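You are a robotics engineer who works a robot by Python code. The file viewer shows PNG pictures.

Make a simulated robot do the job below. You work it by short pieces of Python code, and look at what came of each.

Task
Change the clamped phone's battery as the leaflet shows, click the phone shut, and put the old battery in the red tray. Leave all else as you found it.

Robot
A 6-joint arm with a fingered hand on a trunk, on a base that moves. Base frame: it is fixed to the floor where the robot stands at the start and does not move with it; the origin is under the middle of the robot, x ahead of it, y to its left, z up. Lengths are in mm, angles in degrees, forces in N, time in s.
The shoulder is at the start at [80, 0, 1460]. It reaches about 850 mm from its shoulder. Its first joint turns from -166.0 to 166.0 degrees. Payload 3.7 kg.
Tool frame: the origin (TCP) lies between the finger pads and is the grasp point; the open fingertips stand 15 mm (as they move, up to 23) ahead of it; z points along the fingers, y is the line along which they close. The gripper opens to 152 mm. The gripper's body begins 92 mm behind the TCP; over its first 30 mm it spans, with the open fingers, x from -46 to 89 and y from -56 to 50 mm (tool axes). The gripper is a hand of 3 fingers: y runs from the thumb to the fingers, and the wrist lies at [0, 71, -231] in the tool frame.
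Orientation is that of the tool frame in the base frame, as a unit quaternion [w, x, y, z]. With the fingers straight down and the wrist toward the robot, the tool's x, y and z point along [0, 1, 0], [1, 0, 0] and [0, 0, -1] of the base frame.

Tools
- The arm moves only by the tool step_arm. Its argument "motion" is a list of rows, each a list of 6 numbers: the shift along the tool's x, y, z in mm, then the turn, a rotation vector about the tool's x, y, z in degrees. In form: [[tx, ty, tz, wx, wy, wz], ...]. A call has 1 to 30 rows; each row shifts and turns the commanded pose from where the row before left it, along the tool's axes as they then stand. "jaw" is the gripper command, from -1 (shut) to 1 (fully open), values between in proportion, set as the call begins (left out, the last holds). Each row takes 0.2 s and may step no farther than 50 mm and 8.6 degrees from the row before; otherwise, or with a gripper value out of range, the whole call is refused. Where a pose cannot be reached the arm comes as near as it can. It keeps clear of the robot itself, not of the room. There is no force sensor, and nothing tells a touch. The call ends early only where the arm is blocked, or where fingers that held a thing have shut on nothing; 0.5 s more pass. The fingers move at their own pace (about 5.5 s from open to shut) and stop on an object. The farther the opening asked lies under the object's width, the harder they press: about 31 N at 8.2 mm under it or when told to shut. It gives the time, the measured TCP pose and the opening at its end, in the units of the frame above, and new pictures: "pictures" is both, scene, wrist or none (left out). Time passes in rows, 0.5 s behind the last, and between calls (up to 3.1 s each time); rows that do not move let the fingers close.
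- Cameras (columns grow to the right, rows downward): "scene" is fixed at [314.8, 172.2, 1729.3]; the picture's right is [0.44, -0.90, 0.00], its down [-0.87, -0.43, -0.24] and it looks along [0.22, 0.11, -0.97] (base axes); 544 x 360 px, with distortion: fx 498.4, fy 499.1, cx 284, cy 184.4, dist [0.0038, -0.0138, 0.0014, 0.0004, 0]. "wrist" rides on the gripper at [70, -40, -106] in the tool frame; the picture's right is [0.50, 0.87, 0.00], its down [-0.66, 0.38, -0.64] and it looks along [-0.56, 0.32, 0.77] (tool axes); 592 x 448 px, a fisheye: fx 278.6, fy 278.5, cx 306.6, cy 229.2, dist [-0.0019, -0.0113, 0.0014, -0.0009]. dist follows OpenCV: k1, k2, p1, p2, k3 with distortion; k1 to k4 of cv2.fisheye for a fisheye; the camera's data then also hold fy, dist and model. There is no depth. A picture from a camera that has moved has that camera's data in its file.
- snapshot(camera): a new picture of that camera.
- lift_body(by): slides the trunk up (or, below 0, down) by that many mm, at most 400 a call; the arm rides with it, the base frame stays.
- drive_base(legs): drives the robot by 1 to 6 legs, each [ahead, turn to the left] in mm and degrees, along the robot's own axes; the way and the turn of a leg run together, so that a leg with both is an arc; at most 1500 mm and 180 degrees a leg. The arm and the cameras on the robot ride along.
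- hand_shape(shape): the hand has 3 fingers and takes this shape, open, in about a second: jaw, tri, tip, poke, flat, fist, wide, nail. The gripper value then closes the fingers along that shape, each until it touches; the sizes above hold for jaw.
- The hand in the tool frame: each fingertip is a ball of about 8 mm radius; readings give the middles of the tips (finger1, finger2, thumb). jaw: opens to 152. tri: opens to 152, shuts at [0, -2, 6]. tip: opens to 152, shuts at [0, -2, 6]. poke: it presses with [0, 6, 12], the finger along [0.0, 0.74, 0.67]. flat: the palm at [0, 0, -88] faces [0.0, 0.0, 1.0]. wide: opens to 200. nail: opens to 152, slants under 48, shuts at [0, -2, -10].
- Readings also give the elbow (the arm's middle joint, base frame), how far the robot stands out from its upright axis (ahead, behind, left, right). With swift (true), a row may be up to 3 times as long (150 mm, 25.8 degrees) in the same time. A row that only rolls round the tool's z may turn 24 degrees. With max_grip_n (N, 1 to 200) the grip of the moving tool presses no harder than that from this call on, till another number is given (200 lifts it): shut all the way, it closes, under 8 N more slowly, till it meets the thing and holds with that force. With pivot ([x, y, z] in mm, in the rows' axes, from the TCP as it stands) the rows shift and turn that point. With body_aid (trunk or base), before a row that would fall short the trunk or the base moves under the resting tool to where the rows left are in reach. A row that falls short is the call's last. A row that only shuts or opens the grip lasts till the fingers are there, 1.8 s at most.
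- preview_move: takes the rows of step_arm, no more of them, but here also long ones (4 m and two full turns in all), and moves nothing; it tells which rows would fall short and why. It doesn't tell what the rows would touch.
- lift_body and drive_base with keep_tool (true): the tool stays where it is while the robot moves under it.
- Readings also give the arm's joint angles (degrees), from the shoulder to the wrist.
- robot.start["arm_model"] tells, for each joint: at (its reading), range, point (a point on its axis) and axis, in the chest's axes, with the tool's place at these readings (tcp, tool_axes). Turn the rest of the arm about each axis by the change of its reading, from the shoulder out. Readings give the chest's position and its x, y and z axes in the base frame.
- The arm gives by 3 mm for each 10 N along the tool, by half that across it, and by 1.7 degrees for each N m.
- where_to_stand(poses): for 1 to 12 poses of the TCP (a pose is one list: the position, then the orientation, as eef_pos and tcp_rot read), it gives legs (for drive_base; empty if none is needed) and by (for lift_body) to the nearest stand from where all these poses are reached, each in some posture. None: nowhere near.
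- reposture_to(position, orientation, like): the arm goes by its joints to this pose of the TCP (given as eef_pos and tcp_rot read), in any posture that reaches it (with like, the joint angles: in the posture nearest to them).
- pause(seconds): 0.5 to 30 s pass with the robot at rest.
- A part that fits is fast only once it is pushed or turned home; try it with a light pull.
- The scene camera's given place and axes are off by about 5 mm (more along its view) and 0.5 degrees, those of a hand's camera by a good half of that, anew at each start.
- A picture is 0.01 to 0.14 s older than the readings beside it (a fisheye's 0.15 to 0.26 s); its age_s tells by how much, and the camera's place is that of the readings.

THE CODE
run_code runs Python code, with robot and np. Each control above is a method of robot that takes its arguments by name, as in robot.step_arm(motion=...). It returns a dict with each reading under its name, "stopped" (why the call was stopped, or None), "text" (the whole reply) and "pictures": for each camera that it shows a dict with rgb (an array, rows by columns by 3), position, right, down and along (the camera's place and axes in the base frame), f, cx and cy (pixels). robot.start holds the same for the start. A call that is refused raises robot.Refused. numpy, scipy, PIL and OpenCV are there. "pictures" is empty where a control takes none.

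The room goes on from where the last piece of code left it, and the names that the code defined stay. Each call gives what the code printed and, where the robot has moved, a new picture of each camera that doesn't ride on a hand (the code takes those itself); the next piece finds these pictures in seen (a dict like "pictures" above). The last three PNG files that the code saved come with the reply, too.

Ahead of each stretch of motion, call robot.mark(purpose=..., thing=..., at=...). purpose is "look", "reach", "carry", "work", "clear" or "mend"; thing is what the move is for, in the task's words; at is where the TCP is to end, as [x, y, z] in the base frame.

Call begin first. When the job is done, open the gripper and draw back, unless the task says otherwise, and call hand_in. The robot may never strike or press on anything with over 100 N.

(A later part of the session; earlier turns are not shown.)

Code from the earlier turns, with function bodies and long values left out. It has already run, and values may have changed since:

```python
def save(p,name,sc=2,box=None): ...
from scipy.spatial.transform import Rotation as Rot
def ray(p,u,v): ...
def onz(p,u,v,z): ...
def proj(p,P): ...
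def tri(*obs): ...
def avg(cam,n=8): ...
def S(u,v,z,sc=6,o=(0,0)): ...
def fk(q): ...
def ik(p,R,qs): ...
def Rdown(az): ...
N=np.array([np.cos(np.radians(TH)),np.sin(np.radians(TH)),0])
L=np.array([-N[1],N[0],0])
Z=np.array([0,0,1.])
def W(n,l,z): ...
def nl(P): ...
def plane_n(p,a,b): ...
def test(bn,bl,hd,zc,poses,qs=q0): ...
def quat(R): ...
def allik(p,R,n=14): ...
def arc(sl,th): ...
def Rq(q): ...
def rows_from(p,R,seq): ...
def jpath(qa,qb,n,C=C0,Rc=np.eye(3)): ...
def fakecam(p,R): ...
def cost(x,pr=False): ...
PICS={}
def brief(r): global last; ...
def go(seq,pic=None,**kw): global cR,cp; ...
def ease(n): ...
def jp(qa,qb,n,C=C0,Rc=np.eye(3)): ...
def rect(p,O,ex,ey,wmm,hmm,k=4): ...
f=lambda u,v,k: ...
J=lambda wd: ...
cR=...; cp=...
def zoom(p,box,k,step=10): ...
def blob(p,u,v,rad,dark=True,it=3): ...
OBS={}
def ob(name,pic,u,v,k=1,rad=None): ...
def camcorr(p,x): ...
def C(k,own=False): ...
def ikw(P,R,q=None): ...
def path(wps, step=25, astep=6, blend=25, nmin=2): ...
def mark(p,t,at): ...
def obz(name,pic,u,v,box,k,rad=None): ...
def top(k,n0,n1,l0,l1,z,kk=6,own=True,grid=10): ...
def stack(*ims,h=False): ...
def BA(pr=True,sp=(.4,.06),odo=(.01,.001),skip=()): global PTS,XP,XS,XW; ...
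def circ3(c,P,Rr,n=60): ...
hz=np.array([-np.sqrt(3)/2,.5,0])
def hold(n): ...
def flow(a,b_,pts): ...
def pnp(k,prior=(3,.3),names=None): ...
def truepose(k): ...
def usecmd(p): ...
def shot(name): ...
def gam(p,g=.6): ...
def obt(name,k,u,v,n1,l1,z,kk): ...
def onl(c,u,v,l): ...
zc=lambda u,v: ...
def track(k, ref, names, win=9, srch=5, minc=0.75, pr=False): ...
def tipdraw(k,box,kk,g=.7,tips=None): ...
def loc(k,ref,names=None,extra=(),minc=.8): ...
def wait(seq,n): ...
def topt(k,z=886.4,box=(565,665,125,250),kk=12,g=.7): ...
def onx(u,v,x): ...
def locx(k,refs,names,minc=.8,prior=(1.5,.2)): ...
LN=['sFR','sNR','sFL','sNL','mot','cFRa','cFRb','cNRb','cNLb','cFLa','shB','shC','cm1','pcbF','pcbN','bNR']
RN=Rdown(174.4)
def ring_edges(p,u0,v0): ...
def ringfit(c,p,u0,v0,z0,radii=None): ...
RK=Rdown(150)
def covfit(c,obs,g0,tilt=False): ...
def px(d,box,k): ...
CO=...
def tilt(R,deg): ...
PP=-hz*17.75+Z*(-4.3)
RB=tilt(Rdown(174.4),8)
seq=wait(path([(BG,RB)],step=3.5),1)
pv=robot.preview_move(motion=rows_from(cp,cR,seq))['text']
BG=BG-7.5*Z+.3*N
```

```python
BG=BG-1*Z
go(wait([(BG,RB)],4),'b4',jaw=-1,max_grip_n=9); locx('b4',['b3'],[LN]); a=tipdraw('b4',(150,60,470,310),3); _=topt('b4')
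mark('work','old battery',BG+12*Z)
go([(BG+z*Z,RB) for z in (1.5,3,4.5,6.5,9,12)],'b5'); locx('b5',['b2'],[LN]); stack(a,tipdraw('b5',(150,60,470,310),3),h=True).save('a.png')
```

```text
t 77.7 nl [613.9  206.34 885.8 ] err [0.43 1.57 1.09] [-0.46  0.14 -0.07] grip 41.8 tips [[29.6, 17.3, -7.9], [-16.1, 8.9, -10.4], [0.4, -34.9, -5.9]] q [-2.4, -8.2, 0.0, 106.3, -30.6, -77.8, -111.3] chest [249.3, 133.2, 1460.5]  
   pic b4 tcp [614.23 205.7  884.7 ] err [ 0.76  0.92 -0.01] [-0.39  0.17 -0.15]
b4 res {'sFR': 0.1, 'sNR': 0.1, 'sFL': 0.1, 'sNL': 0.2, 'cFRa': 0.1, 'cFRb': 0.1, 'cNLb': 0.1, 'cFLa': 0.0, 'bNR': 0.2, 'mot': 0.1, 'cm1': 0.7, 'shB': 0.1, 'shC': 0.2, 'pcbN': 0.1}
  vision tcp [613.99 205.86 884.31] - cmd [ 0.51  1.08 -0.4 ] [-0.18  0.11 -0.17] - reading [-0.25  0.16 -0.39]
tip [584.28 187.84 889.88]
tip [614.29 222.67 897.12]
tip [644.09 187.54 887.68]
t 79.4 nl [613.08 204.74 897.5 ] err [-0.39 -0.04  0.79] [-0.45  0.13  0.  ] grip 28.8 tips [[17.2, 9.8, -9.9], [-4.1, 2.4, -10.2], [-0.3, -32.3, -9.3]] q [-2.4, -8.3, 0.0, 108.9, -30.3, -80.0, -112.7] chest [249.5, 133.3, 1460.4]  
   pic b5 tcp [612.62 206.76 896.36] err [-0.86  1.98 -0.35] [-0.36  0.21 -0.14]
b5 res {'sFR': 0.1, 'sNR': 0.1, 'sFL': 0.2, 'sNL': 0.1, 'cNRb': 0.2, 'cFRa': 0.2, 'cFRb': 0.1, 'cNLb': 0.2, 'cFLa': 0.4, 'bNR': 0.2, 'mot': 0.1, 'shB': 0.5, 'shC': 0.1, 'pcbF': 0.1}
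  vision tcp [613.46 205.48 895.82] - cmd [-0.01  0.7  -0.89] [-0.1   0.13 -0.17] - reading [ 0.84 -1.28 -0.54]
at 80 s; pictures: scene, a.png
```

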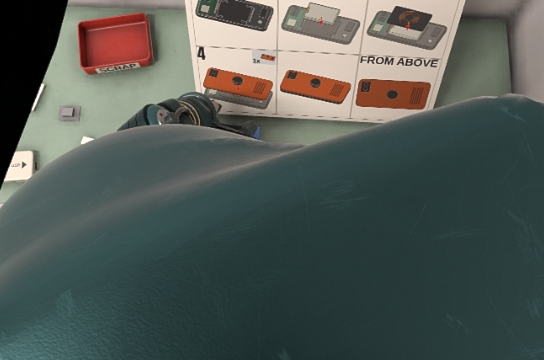

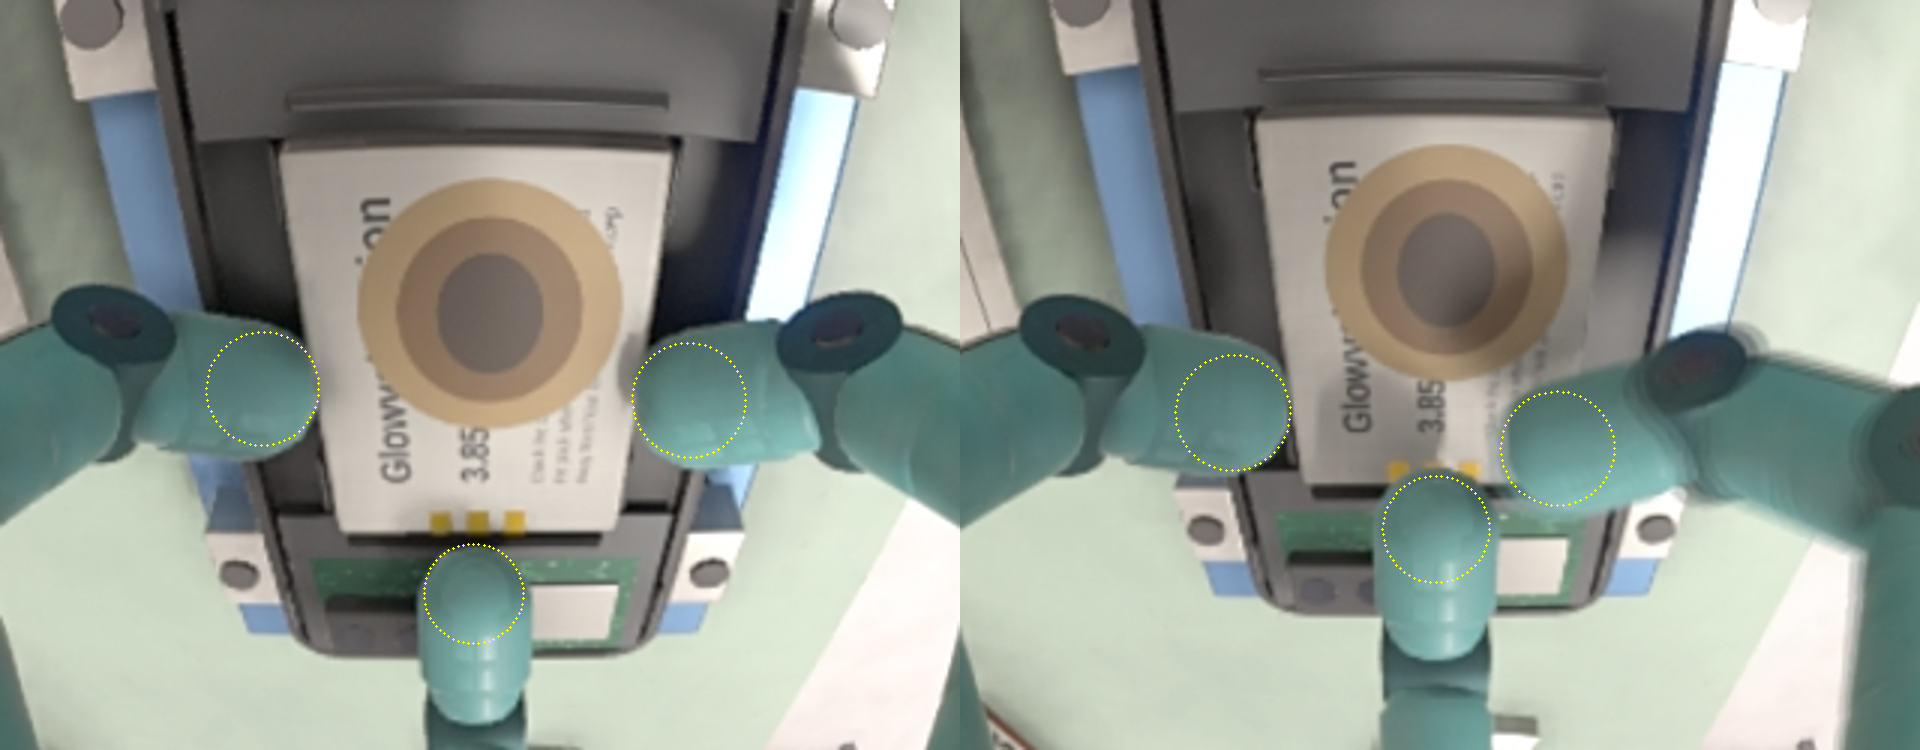

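```python
mark('mend','old battery',BG-2*Z)
BG=BG-0.6*L
go(hold(1),jaw=J(56))
go(wait(path([(BG,RB)],step=3.5),0),'b6'); locx('b6',['b3'],[LN]); a=tipdraw('b6',(150,60,470,310),3); _=topt('b6')
a.save('a.png')
```

```text
t 80.7 nl [613.08 204.74 897.4 ] err [-0.39 -0.04  0.69] [-0.45  0.13  0.  ] grip 53.9 tips [[30.6, 18.1, -4.3], [-30.9, 18.5, -4.2], [0.1, -36.1, -5.2]] q [-2.4, -8.2, 0.0, 108.9, -30.3, -80.0, -112.7] chest [249.4, 133.3, 1460.4]  
t 82.0 nl [614.52 205.52 887.1 ] err [1.05 1.34 2.39] [-0.46  0.14 -0.07] grip 56.0 tips [[31.5, 17.7, -5.2], [-30.9, 18.5, -4.2], [0.7, -35.4, -4.4]] q [-2.3, -8.2, 0.0, 106.6, -30.5, -78.1, -111.6] chest [249.1, 133.0, 1460.5]  
   pic b6 tcp [614.07 205.92 886.81] err [0.59 1.74 2.1 ] [-0.39  0.1  -0.13]
b6 res {'sFR': 0.1, 'sNR': 0.2, 'sFL': 0.1, 'sNL': 0.0, 'cNRb': 0.0, 'cFRa': 0.1, 'cFRb': 0.3, 'cNLb': 0.0, 'cFLa': 0.4, 'bNR': 0.1, 'mot': 0.1, 'cm1': 0.1, 'shB': 0.1, 'shC': 0.1, 'pcbF': 0.2, 'pcbN': 0.2}
  vision tcp [614.29 205.3  886.27] - cmd [0.81 1.12 1.55] [-0.12  0.09 -0.21] - reading [ 0.22 -0.62 -0.54]
tip [583.27 186.23 888.94]
tip [613.61 240.39 895.37]
tip [644.66 186.66 888.07]
at 82 s; pictures: scene, a.png
```

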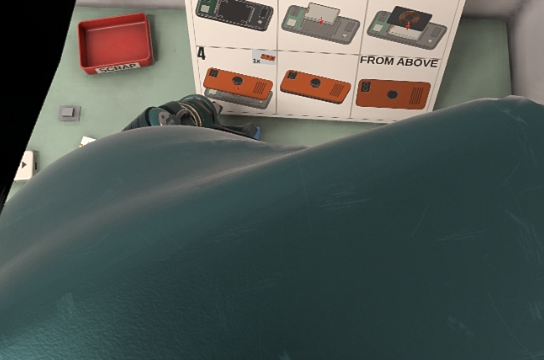

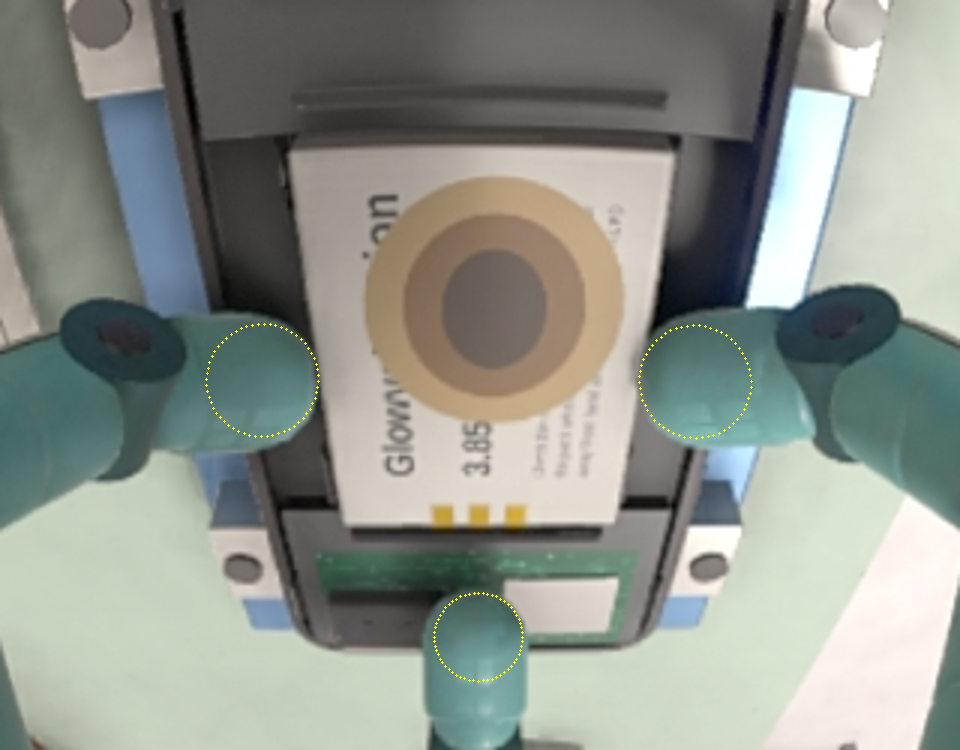

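```python
BG=BG-1.5*Z
mark('reach','old battery',BG)
go(wait([(BG,RB)],10),'b7',jaw=-1,max_grip_n=12); locx('b7',['b3'],[LN]); a=tipdraw('b7',(150,60,470,310),4); _=topt('b7')
a.save('a.png')
```

```text
t 84.7 nl [613.27 206.4  885.6 ] err [-0.2   2.23  2.39] [ 0.05  0.06 -0.  ] grip 36.8 tips [[28.9, 17.0, -7.5], [-1.3, 1.5, -15.2], [0.6, -34.1, -8.1]] q [-2.0, -8.6, 0.0, 106.5, -30.2, -77.2, -111.3] chest [249.6, 133.3, 1460.4]  
   pic b7 tcp [613.57 206.12 885.42] err [0.09 1.95 2.21] [ 0.1   0.05 -0.14]
b7 res {'sFR': 0.1, 'sNR': 0.1, 'sFL': 0.1, 'sNL': 0.2, 'cFRa': 0.1, 'cFRb': 0.2, 'cNLb': 0.1, 'cFLa': 0.4, 'bNR': 0.1, 'mot': 0.0, 'shB': 0.4, 'shC': 0.3, 'pcbF': 0.2, 'pcbN': 0.2}
  vision tcp [613.43 205.12 883.19] - cmd [-0.05  0.94 -0.02] [ 0.21 -0.04 -0.12] - reading [-0.14 -1.   -2.23]
tip [584.34 187.55 888.23]
tip [612.77 204.8  898.5 ]
tip [642.74 186.72 888.72]
at 85 s; pictures: scene, a.png
```

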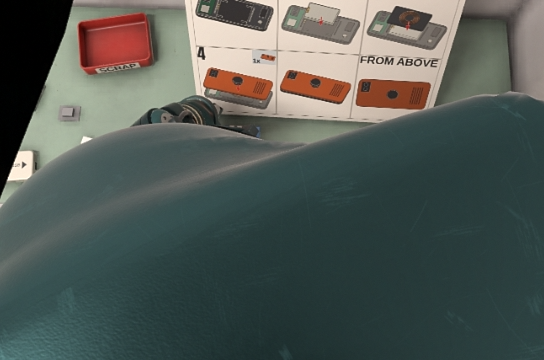

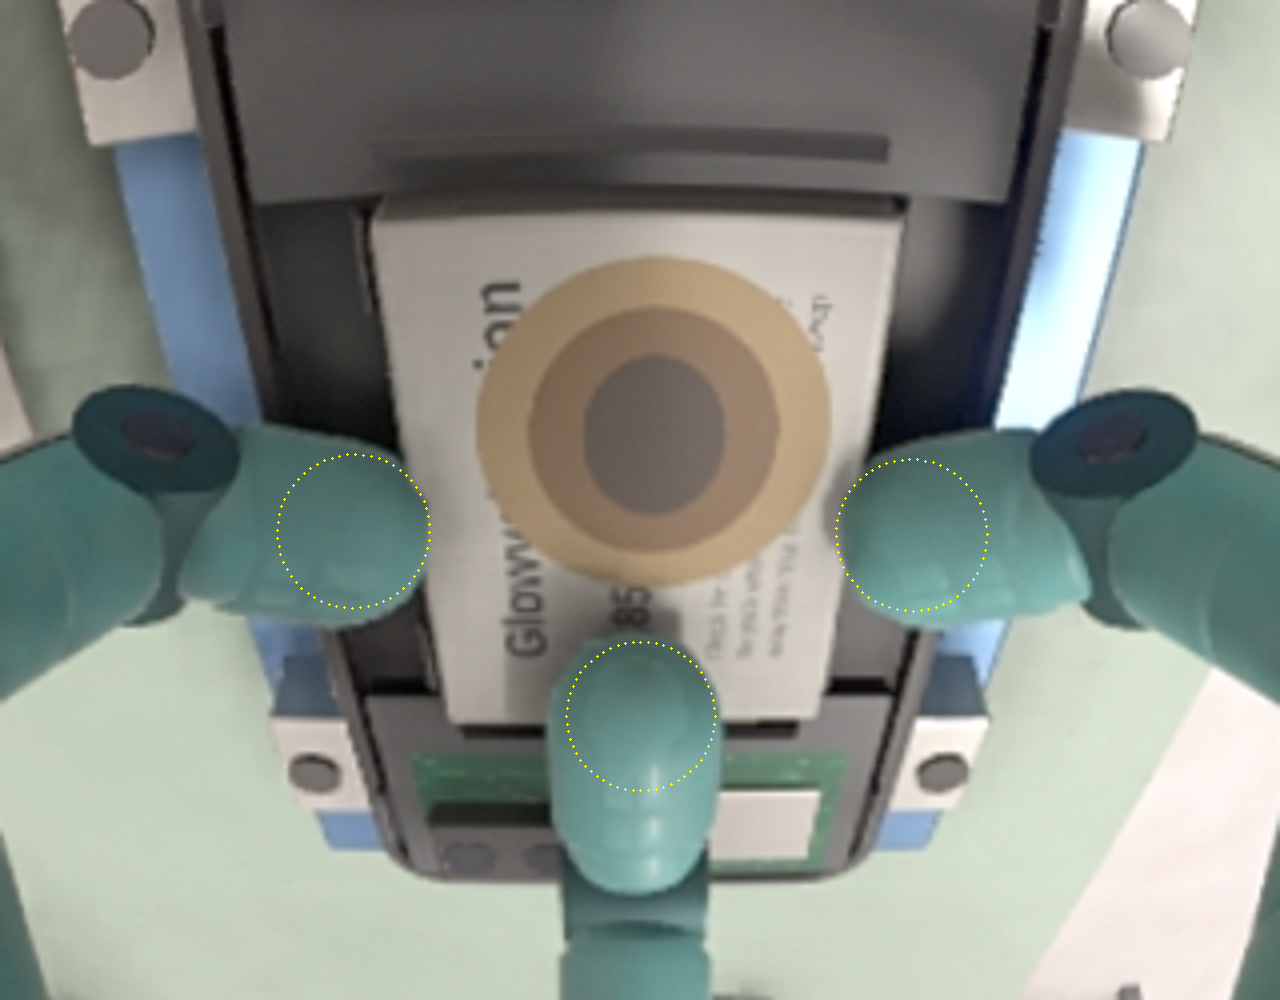

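```python
shot('b8'); print(flow('b7','b8',[(189,168),(428,169),(313,168),(256,193),(360,193)]))
mark('work','old battery',BG+13*Z)
go([(BG+z*Z,RB) for z in (1.5,3,4.5,6,8,10.5,13)],'b9'); locx('b9',['b2'],[LN]); tipdraw('b9',(150,60,470,310),4).save('a.png')
```

```text
pic b8 tcp [613.57 206.12 885.42] err [0.09 1.95 2.21] [ 0.1   0.05 -0.14]
[[-0.37 -0.17]
 [-0.08 -0.09]
 [ 1.1   0.25]
 [ 0.19  1.51]
 [-0.15  0.36]]
t 86.6 nl [613.05 205.41 896.5 ] err [-0.42  1.23  0.29] [ 0.05  0.06 -0.  ] grip 36.8 tips [[28.9, 17.0, -7.5], [-1.3, 1.5, -15.2], [0.6, -34.1, -8.1]] q [-2.0, -8.5, 0.0, 109.1, -29.9, -79.5, -112.7] chest [249.3, 133.3, 1460.4]  
   pic b9 tcp [613.58 206.96 896.96] err [0.11 2.78 0.74] [ 0.12 -0.01 -0.13]
b9 res {'sFR': 0.0, 'sFL': 0.2, 'sNL': 0.0, 'cNRb': 0.5, 'cFRa': 0.2, 'cFRb': 0.2, 'cNLb': 0.2, 'cFLa': 0.2, 'bNR': 0.4, 'mot': 0.2, 'shC': 0.1}
  vision tcp [613.44 205.28 896.31] - cmd [-0.03  1.11  0.09] [ 0.33  0.06 -0.18] - reading [-0.14 -1.67 -0.65]
at 87 s; pictures: scene, a.png
```

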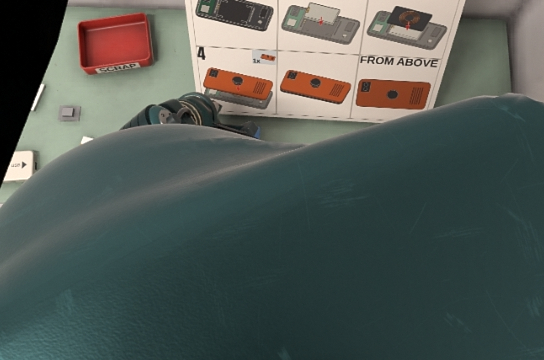

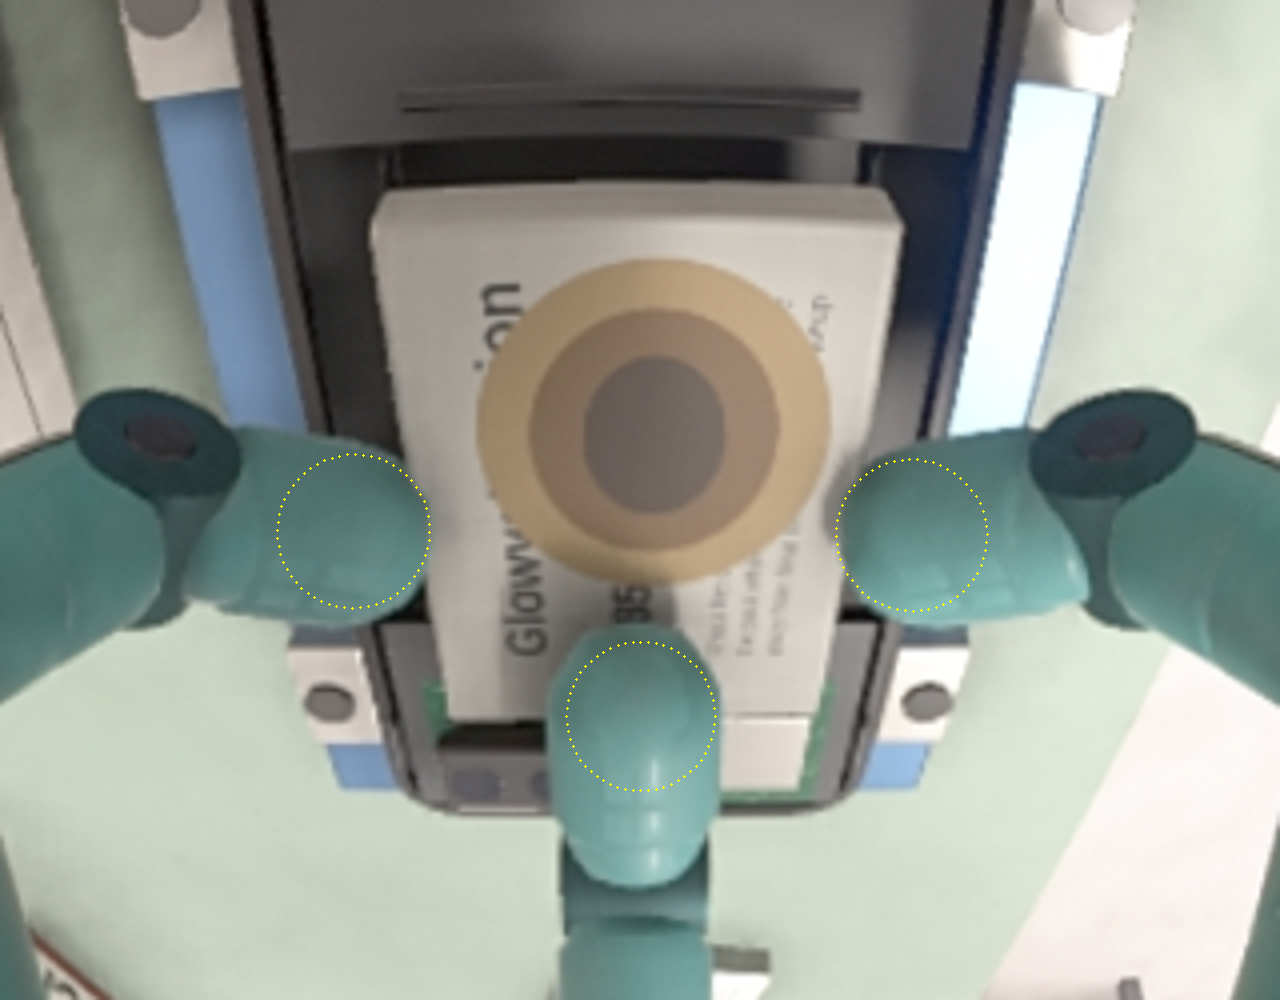

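```python
cs=C('sc')
print('rim NR',[nl(x) if i==0 else x for i,x in enumerate(tri((cs,*f(897,352,6)),(C('p2',True),150+283/5,1592/5),(C('p1',True),*f(487,768,3))))])
print('rim NL',[nl(x) if i==0 else x for i,x in enumerate(tri((cs,*f(493,408,6)),(C('p1',True),*f(598,931,3))))])
stack(top('sc',740,890,280,450,896,5),top('sc',740,890,280,450,862,5),h=True).save('a.png')
stack(top('p2',740,890,280,450,896,5),top('p1',740,890,280,450,896,5),h=True).save('b.png')
for nm,dip in [('b9',(150+158/4,60+437/4)),('b6',(150+124/3,60+338/3)),('n3',(192.5,173.7)),('n1',(200.6,174.6)),('b1',(150+219/5,20+742/5))]: print(nm,onx(*dip,10))
```

```text
rim NR [array([783.34, 300.79, 890.51]), [1.27, 0.99, 1.02]]
rim NL [array([762.73, 422.78, 889.31]), [0.93, 0.93]]
b9 [ 10.   -54.54 -20.76]
b6 [ 10.   -53.23 -22.24]
n3 [ 10.   -52.66 -22.53]
n1 [ 10.   -49.95 -21.02]
b1 [ 10.   -53.39 -19.15]
at 87 s; pictures: a.png, b.png
```

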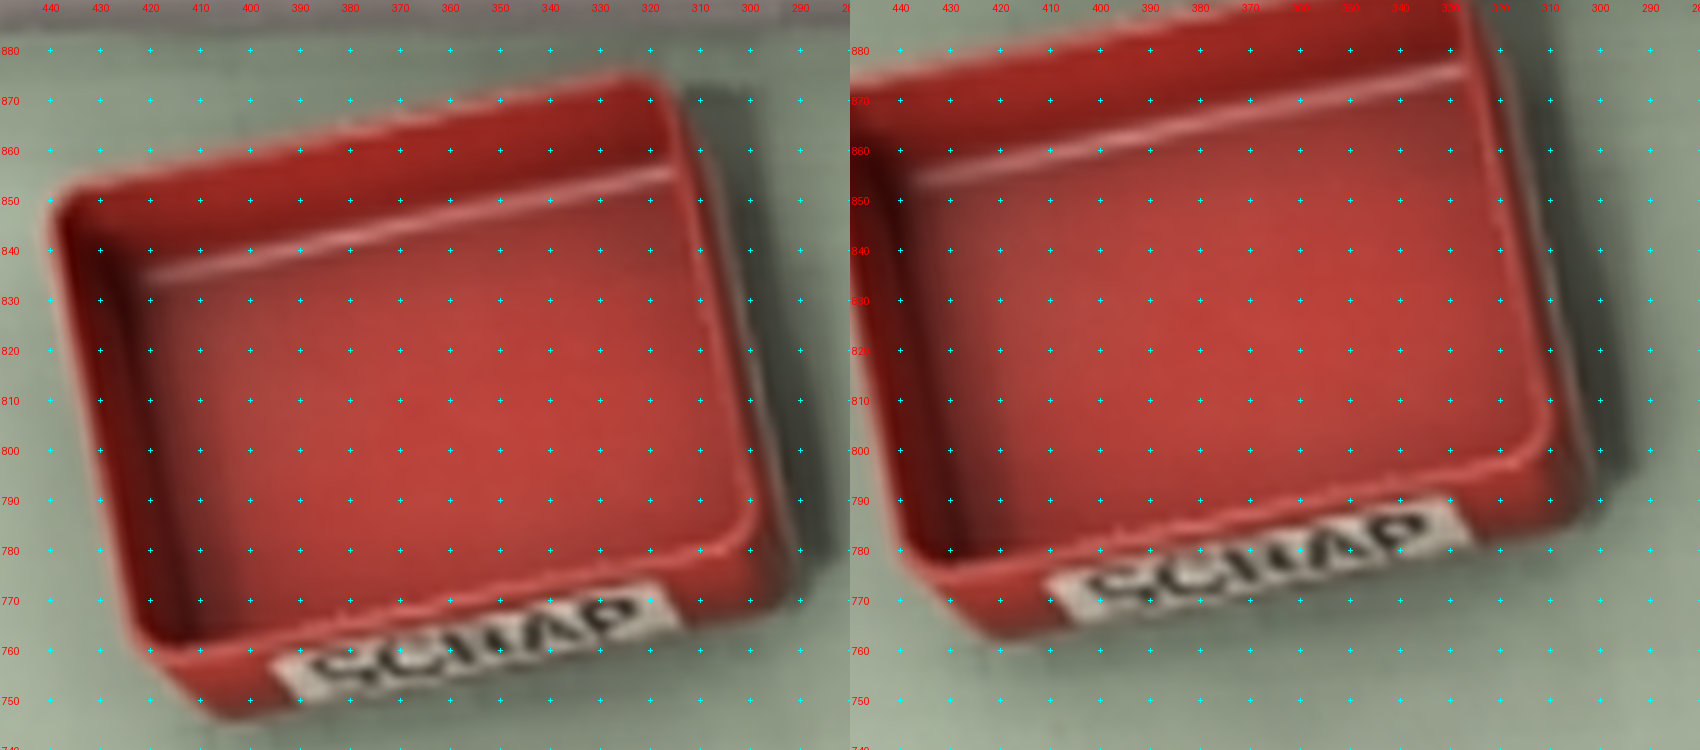

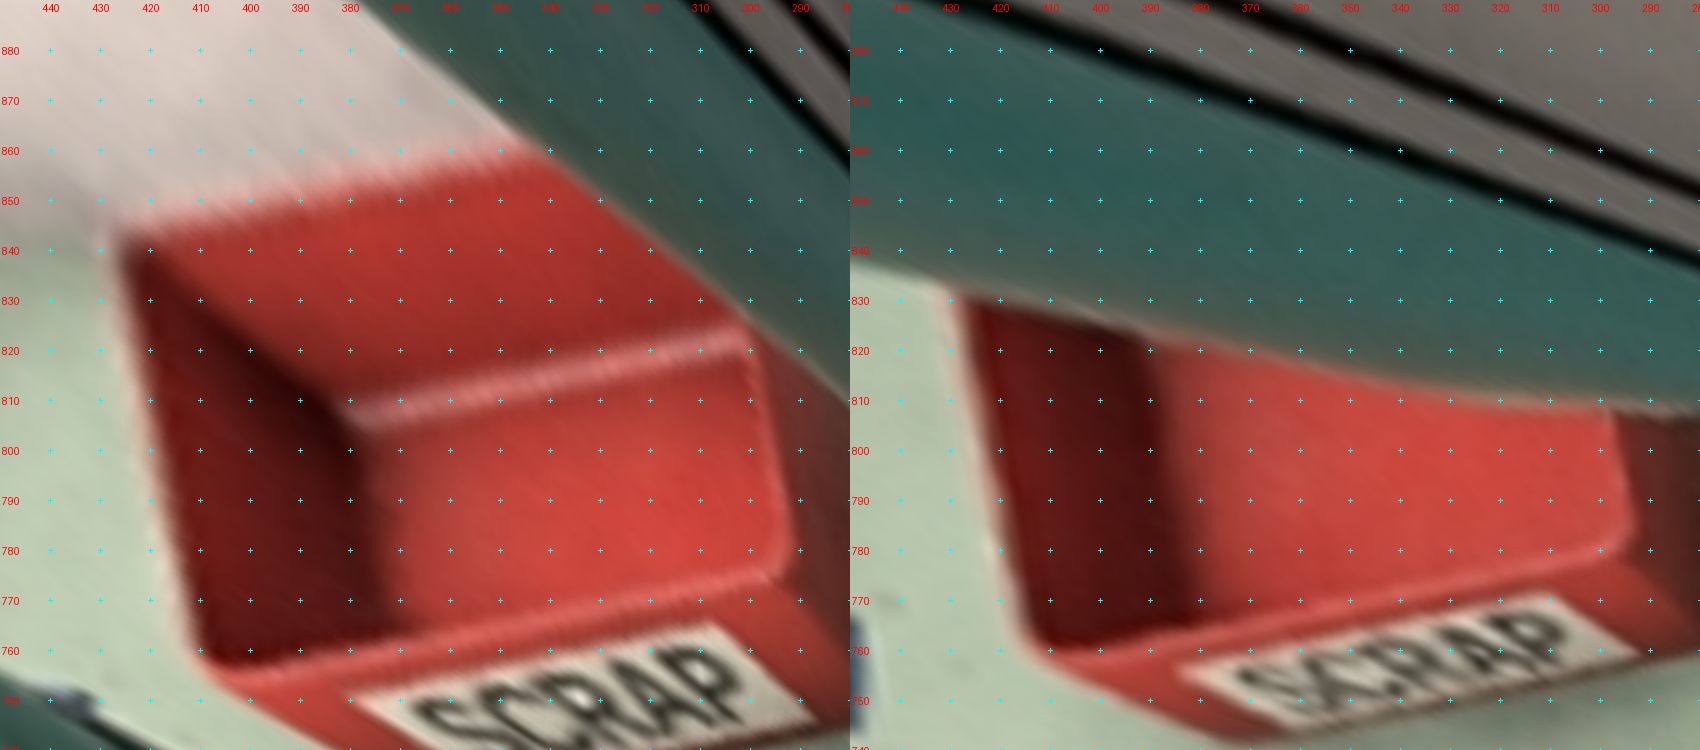

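```python
TRC=W(820.3,372,0); ta=np.radians(24+11.4); TN=np.array([np.cos(ta),np.sin(ta),0]); TL=np.array([-TN[1],TN[0],0])
def fingers(tip,dip,pip=(69,-52)):
    out=[]
    for u in (np.array([.866,.5,0]),hz,np.array([0,-1.,0])):
        for a,b_,ra,rb in ((tip,dip,8.5,10),(dip,pip,10,12)):
            for t in np.linspace(0,1,6): out.append(np.r_[u*(a[0]+(b_[0]-a[0])*t)+Z*(a[1]+(b_[1]-a[1])*t),ra+(rb-ra)*t])
    return np.array(out)
FS=np.r_[fingers((34,-8),(54.5,-20.5)),fingers((40,1),(52,-22))]
t,R=truepose('b7'); BAT=np.array([R.T@(W(614+a*23.3,186.3+b_*34.2,z)-t) for a in(-1,1) for b_ in(-1,1) for z in (878.7,885.7)])
def clear(p,R):
    X=np.r_[FS,np.c_[BAT,np.zeros(8)]]; P=p+X[:,:3]@R.T
    d=np.minimum(47-abs((P-TRC)@TN),62-abs((P-TRC)@TL)); h=np.maximum(0,P[:,2]-890)
    return (np.where(h>0,np.hypot(np.maximum(d,0),h),d)-X[:,3]).min()
sol={}
for tl in (8,14,20):
    for az in (95,105,115,125,135,150,186):
        R=tilt(Rdown(az),tl); z=863.5-(BAT@R.T)[:,2].min()-(tl-8)*.3
        best=max(((clear(TRC+W(a,b_,z),R),a,b_) for a in range(-15,30,1) for b_ in range(-15,40,1)))
        p=TRC+W(best[1],best[2],z); q,e=ikw(p,R,np.array([-5,40,0,40,-30,-70,-70.])); sol[tl,az]=(p,R)
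        print(tl,az,np.round(best,1),round(z,1),q.round(0),round(e,1))
```

```text
8 95 [-7.2  1.  -9. ] 868.1 [ -4.  52.   0.  14. -24. -86. -25.] 65.8
8 105 [-7.9  2.  -4. ] 868.1 [ -5.  51.   0.  14. -28. -83. -32.] 62.2
8 115 [-7.7  3.   0. ] 868.1 [ -6.  51.   0.  14. -32. -79. -39.] 57.7
8 125 [-8.7  1.  31. ] 868.1 [ -8.  51.   0.  14. -34. -75. -45.] 63.7
8 135 [-8.4 11.   3. ] 868.1 [ -5.  50.   0.  14. -38. -69. -54.] 49.4
8 150 [-5.8 13.  20. ] 868.1 [ -6.  50.   0.  14. -41. -62. -64.] 47.9
8 186 [-10.3  -3.   13. ] 868.1 [ -4.  49.   0.  14. -40. -41. -96.] 16.8
14 95 [-4.9  2.  -3. ] 871.5 [ -6.  51.   0.  14. -25. -84. -21.] 53.6
14 105 [-6.  1. 10.] 871.5 [ -7.  51.   0.  14. -29. -80. -28.] 51.4
14 115 [-6.8  1.  23. ] 871.5 [ -8.  51.   0.  14. -32. -76. -35.] 49.9
14 125 [-7.9  9.   5. ] 871.5 [ -6.  50.   0.  14. -36. -71. -43.] 38.8
14 135 [-7.8 13.   5. ] 871.5 [ -5.  50.   0.  14. -38. -65. -51.] 34.2
14 150 [-4.9 18.   6. ] 871.5 [ -4.  50.   0.  14. -40. -57. -64.] 28.7
14 186 [-10.2  -4.   18. ] 871.5 [ -2.  49.   0.  14. -34. -37. -99.] 10.0
20 95 [-2.7  3.   1. ] 875.2 [ -7.  50.   0.  14. -28. -81. -16.] 41.7
20 105 [-3.7  3.   9. ] 875.2 [ -8.  50.   0.  14. -31. -77. -24.] 36.7
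20 115 [-5.7  7.   8. ] 875.2 [ -7.  50.   0.  14. -34. -72. -32.] 30.1
20 125 [-6.9  6.  33. ] 875.2 [ -8.  50.   0.  14. -36. -68. -38.] 33.5
20 135 [-6.8 15.   7. ] 875.2 [ -5.  49.   0.  14. -39. -61. -48.] 19.8
20 150 [-4.4 16.  26. ] 875.2 [ -4.  49.   0.  14. -39. -53. -60.] 21.4
20 186 [-10.2  -5.   23. ] 875.2 [  -0.   48.    0.   14.  -26.  -33. -104.] 4.7
at 87 s; pictures: none, as the robot has not moved
```

```python
for tl in (20,26,32,38):
    for az in (130,140,150,160,172,186):
        R=tilt(Rdown(az),tl); z=864.5-(BAT@R.T)[:,2].min()
        best=max(((min(clear(TRC+W(a,b_,z),R),6)-.01*(a+b_),a,b_) for a in range(-15,30,1) for b_ in range(-15,40,1)))
        p=TRC+W(best[1],best[2],z); q,e=ikw(p,R,np.array([-5,40,0,40,-30,-70,-70.])); sol[tl,az]=(p,R)
        print(tl,az,np.round(best,1),round(z,1),q.round(0),round(e,1))
```

```text
20 130 [-5.1 12.   7. ] 879.8 [ -5.  50.   0.  14. -38. -64. -44.] 19.0
20 140 [-4.7 16.   5. ] 879.8 [ -4.  49.   0.  14. -39. -58. -53.] 14.4
20 150 [-3.1 19.   7. ] 879.8 [ -3.  49.   0.  14. -39. -52. -63.] 12.5
20 160 [-5.8 15.  -4. ] 879.8 [ -0.  49.   0.  14. -37. -46. -74.] 2.6
20 172 [ -9.  10. -11.] 879.8 [  2.  42.   0.  27. -28. -45. -95.] 0.0
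20 186 [-10.2   2.  -12. ] 879.8 [   4.   40.    0.   32.  -18.  -41. -116.] 0.0
26 130 [-0.3 18.  13. ] 885.0 [ -5.  49.   0.  14. -39. -60. -41.] 8.7
26 140 [-2. 18. 14.] 885.0 [ -4.  49.   0.  14. -39. -54. -50.] 3.7
26 150 [-2.5 19.   8. ] 885.0 [ -1.  45.   0.  22. -35. -51. -65.] 0.0
26 160 [-5.6 15.  -2. ] 885.0 [  1.  39.   0.  34. -29. -50. -82.] 0.0
26 172 [ -8.2  10.  -10. ] 885.0 [   4.   37.    0.   38.  -20.  -46. -101.] 0.0
26 186 [ -8.4   1.  -15. ] 885.0 [   7.   37.    0.   38.   -8.  -42. -123.] 0.0
32 130 [ 1.7 21.  16. ] 890.1 [ -5.  43.   0.  26. -38. -60. -41.] 0.0
32 140 [ 1. 22. 15.] 890.1 [ -3.  39.   0.  33. -35. -56. -55.] 0.0
32 150 [-1.9 19.   9. ] 890.1 [  0.  36.   0.  39. -30. -52. -69.] 0.0
32 160 [-4.9 15.  -1. ] 890.1 [  3.  34.   0.  43. -23. -48. -85.] 0.0
32 172 [ -6.8  10.  -10. ] 890.1 [   7.   34.    0.   44.  -12.  -44. -105.] 0.0
32 186 [ -6.9   2.  -15. ] 890.1 [   9.   36.    0.   40.    2.  -41. -129.] 0.0
38 130 [ 3.5 23.  24. ] 894.8 [ -5.  37.   0.  36. -37. -59. -40.] 0.0
38 140 [ 0.7 21.  16. ] 894.8 [ -2.  33.   0.  44. -33. -55. -55.] 0.0
38 150 [-1.5 19.   8. ] 894.8 [  2.  31.   0.  47. -26. -50. -71.] 0.0
38 160 [-4.2 15.   0. ] 894.8 [  5.  30.   0.  49. -17. -45. -88.] 0.0
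38 172 [ -5.7  11.  -14. ] 894.8 [   9.   31.    0.   47.   -4.  -42. -111.] 0.0
38 186 [ -5.7   2.  -15. ] 894.8 [  12.   35.    0.   39.   12.  -39. -136.] 0.0
at 87 s; pictures: none, as the robot has not moved
```

```python
RT=tilt(Rdown(133),32); zt=866-(BAT@RT.T)[:,2].min()
best=max(((clear(TRC+W(a,b_,zt),RT),a,b_) for a in range(5,35) for b_ in range(0,40))); print(best)
TG=TRC+W(best[1],best[2],zt)
mark('carry','old battery',TG)
seq=path([(cp+40*Z,cR),(W(700,330,950),tilt(Rdown(153),20)),(TG+36*Z,RT)],step=20,astep=4.5,blend=50)
pv=robot.preview_move(motion=rows_from(cp,cR,seq+[(TG,RT)]))['text']; print(pv)
if 'every row' in pv:
    go(seq,'t1'); zoom(gam(PICS['t1'],.8),(40,0,560,420),3,20).save('a.png'); top('t1',740,890,280,450,890,6).save('b.png')
```

```text
(np.float64(3.5923630558933155), 23, 21)
every row is in reach
fingertips at the last pose, as now bent (base frame): [[578.0, 694.0, 890.0], [609.0, 697.0, 906.0], [634.0, 677.0, 890.0]]
t 90.6 nl [844.86 395.89 928.7 ] err [1.56 2.89 1.14] [0.02 0.15 0.13] grip 36.5 tips [[29.3, 16.9, -9.1], [0.5, -1.0, -17.2], [0.6, -34.1, -8.1]] q [-4.7, 37.6, 0.0, 45.3, -33.5, -70.2, -53.5] chest [249.5, 133.6, 1460.4]  
   pic t1 tcp [845.31 396.21 928.85] err [2.01 3.21 1.29] [-0.1   0.1   0.16]
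at 91 s; pictures: scene, a.png, b.png
```

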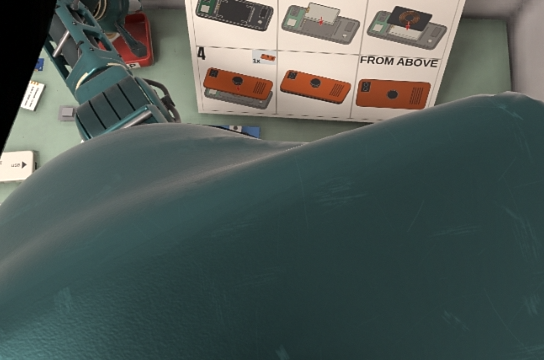

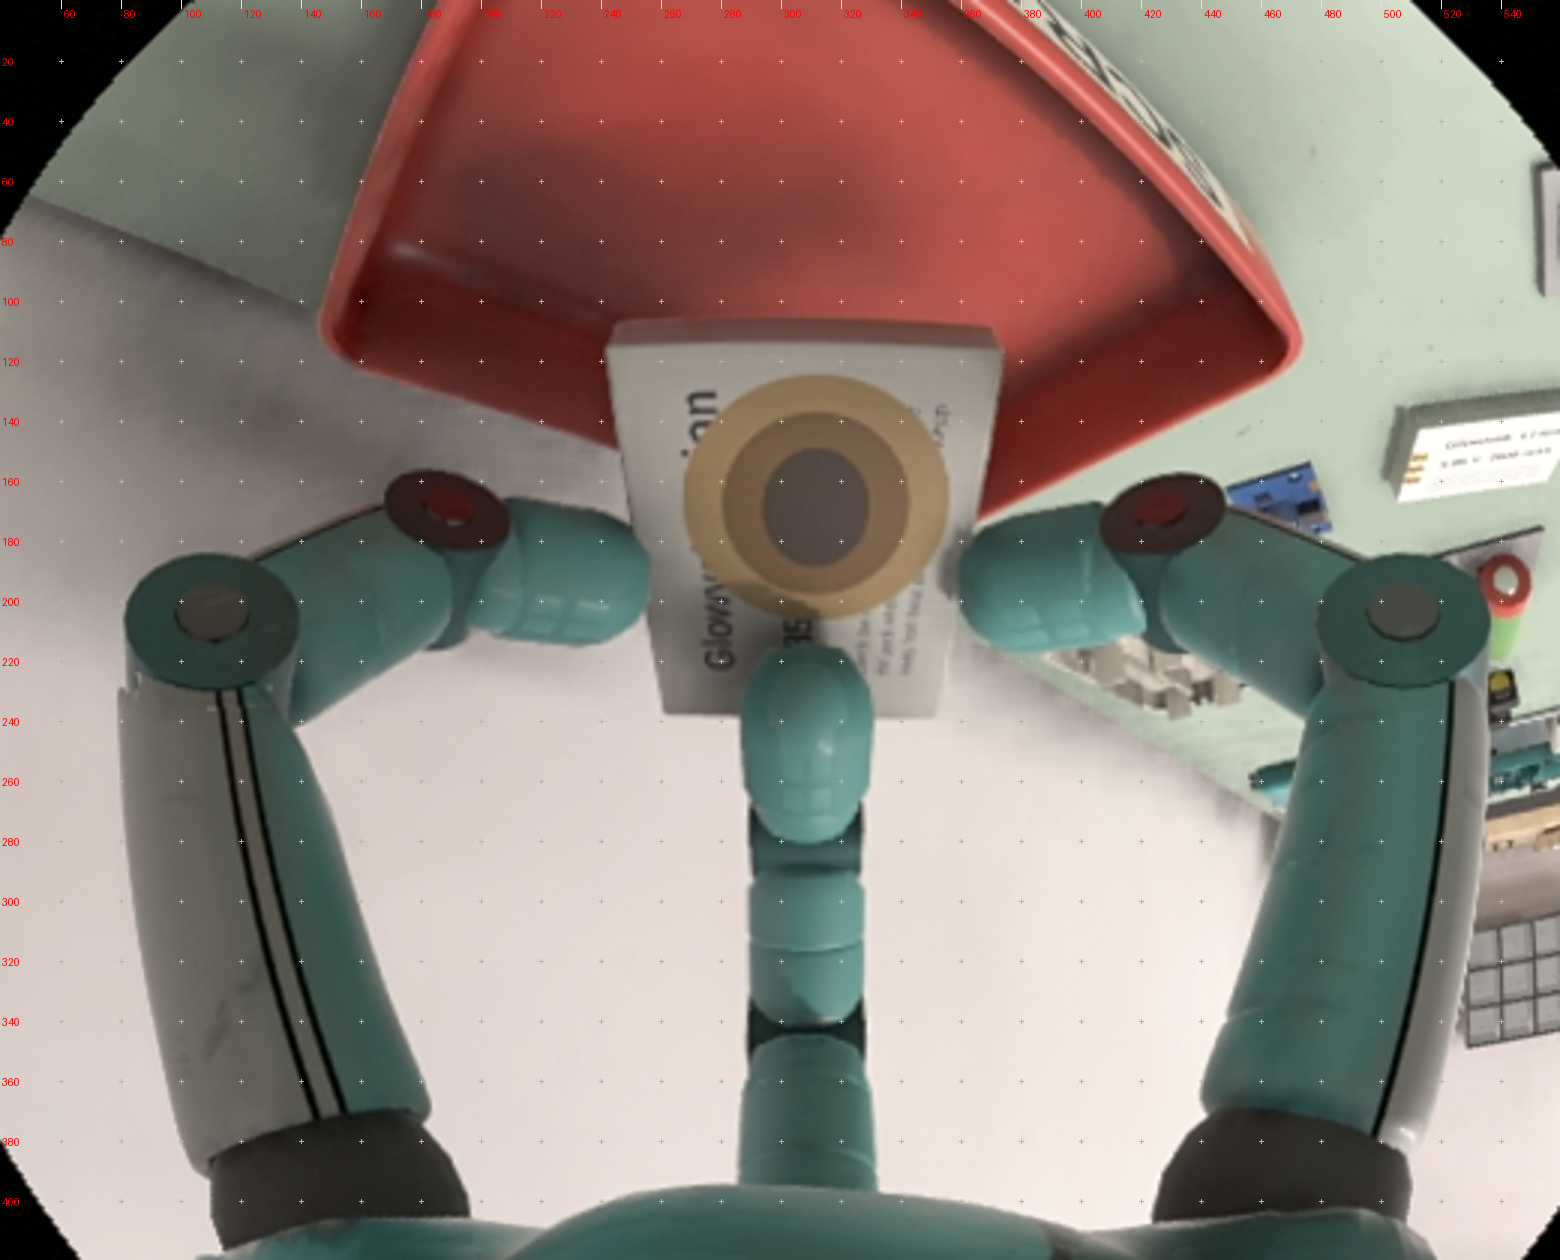

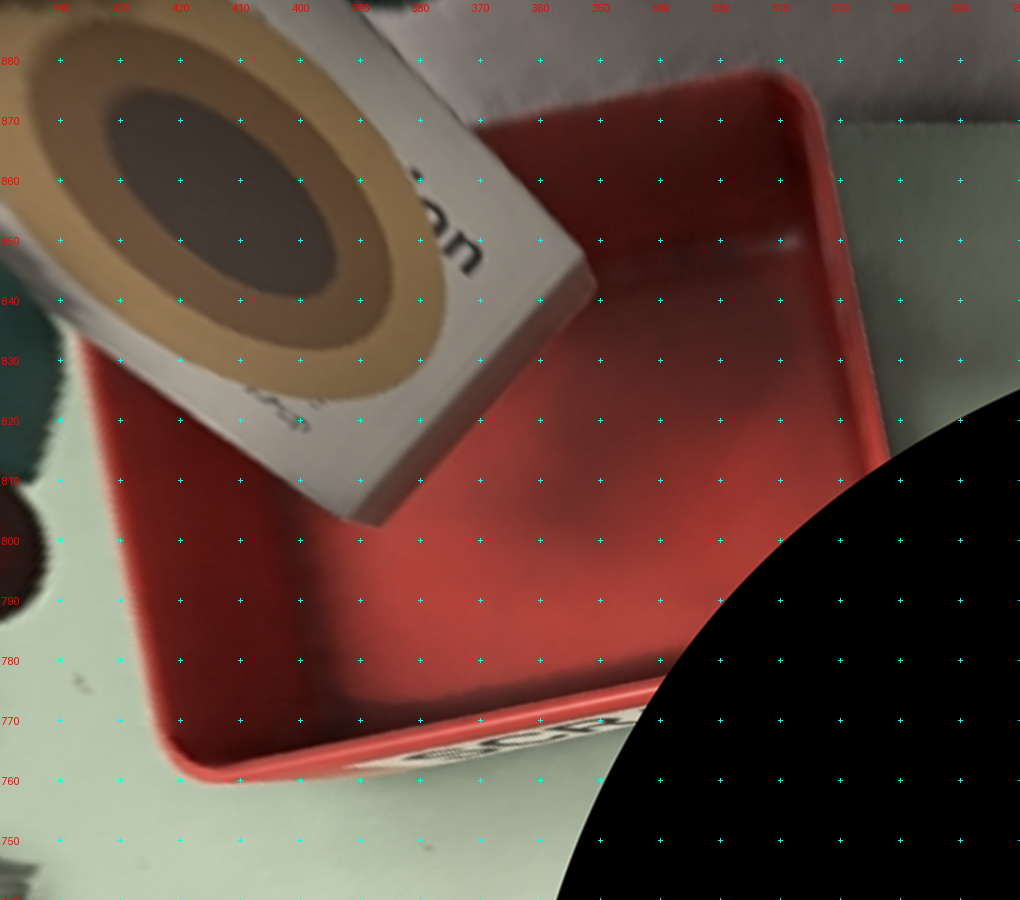

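```python
TRC=TRC+W(-.8,-2.5,0); TG=TG+W(-.8,-2.5,-3)
P=TG+BAT@RT.T-TRC; print(np.c_[P@TN,P@TL,P[:,2]].round(0).tolist(),clear(TG,RT))
go(path([(TG,RT)],step=6),'t2')
mark('clear','old battery',TG+50*Z)
go(hold(1),'t3',jaw=J(63))
stack(zoom(gam(PICS['t2'],.8),(100,0,520,340),2,1000),zoom(gam(PICS['t3'],.8),(100,0,520,340),2,1000),h=True).save('a.png')
```

```text
[[-24.0, 6.0, 863.0], [-26.0, 4.0, 870.0], [26.0, 44.0, 891.0], [23.0, 42.0, 897.0], [4.0, -31.0, 863.0], [2.0, -33.0, 869.0], [54.0, 7.0, 891.0], [52.0, 5.0, 897.0]] 0.5923630558933155
t 92.4 nl [844.32 389.02 891.3 ] err [ 1.82 -1.48  2.74] [-0.12  0.03  0.19] grip 36.6 tips [[29.3, 16.9, -9.1], [0.4, -0.6, -14.8], [0.6, -34.1, -8.1]] q [-4.4, 42.4, 0.0, 26.6, -37.5, -58.6, -44.8] chest [249.2, 134.7, 1459.4]  
   pic t2 tcp [843.01 391.83 889.74] err [0.51 1.33 1.18] [-0.09 -0.1   0.14]
t 94.1 nl [843.69 390.06 890.3 ] err [ 1.19 -0.44  1.74] [-0.09  0.16  0.11] grip 64.8 tips [[36.9, 20.6, 4.3], [-34.2, 19.9, 0.0], [-0.5, -39.6, 0.1]] q [-4.3, 42.7, 0.0, 25.8, -37.5, -58.3, -44.6] chest [249.6, 135.0, 1459.3]  
   pic t3 tcp [843.51 391.1  889.41] err [1.01 0.6  0.85] [-0.07  0.23  0.04]
at 94 s; pictures: scene, a.png
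```

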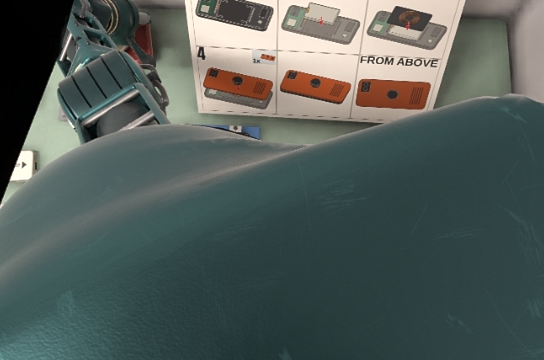

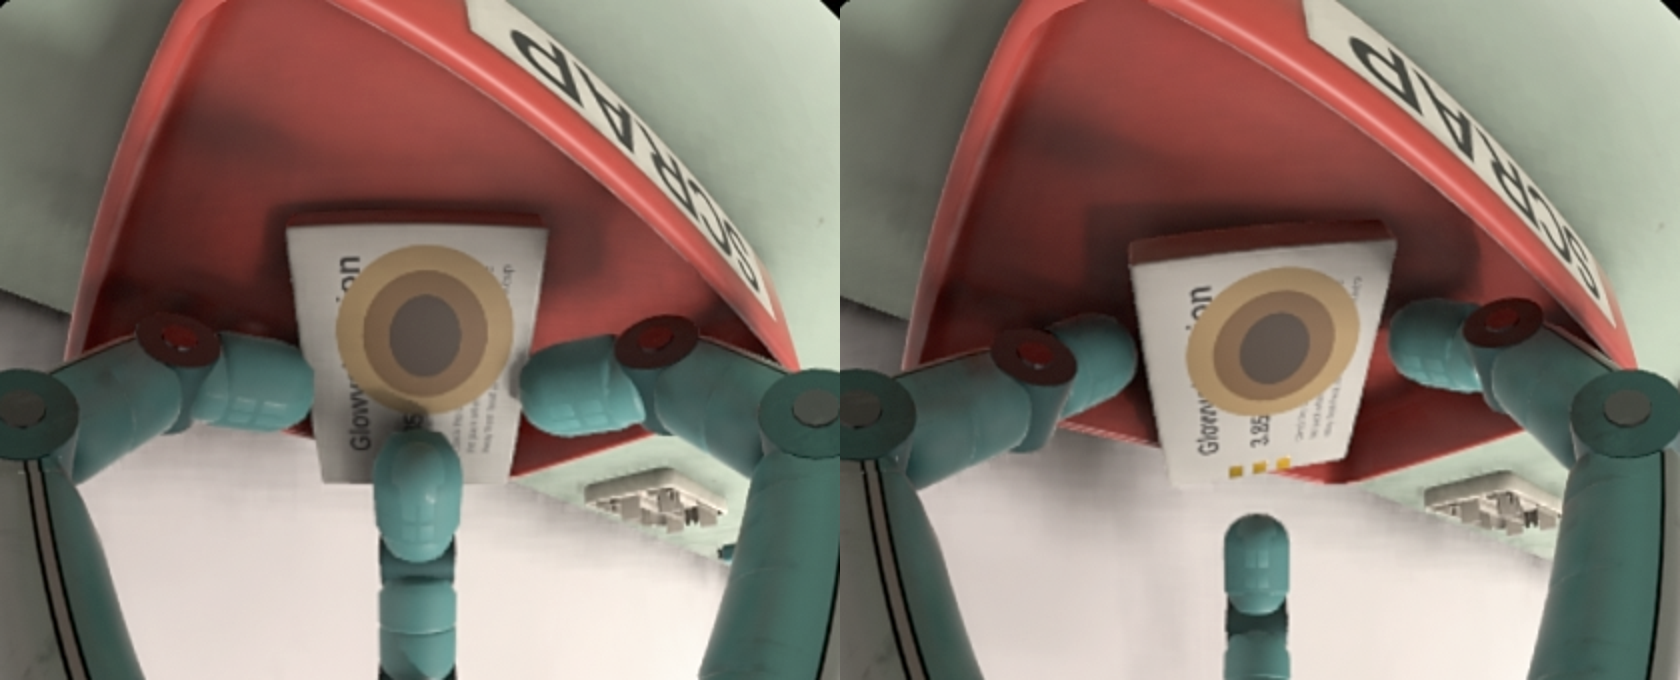

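```python
shot('t4'); zoom(gam(PICS['t4'],.7),(110,40,520,300),4,20).save('a.png')
```

```text
pic t4 tcp [843.51 391.1  889.41] err [1.01 0.6  0.85] [-0.07  0.23  0.04]
at 94 s; pictures: a.png
```

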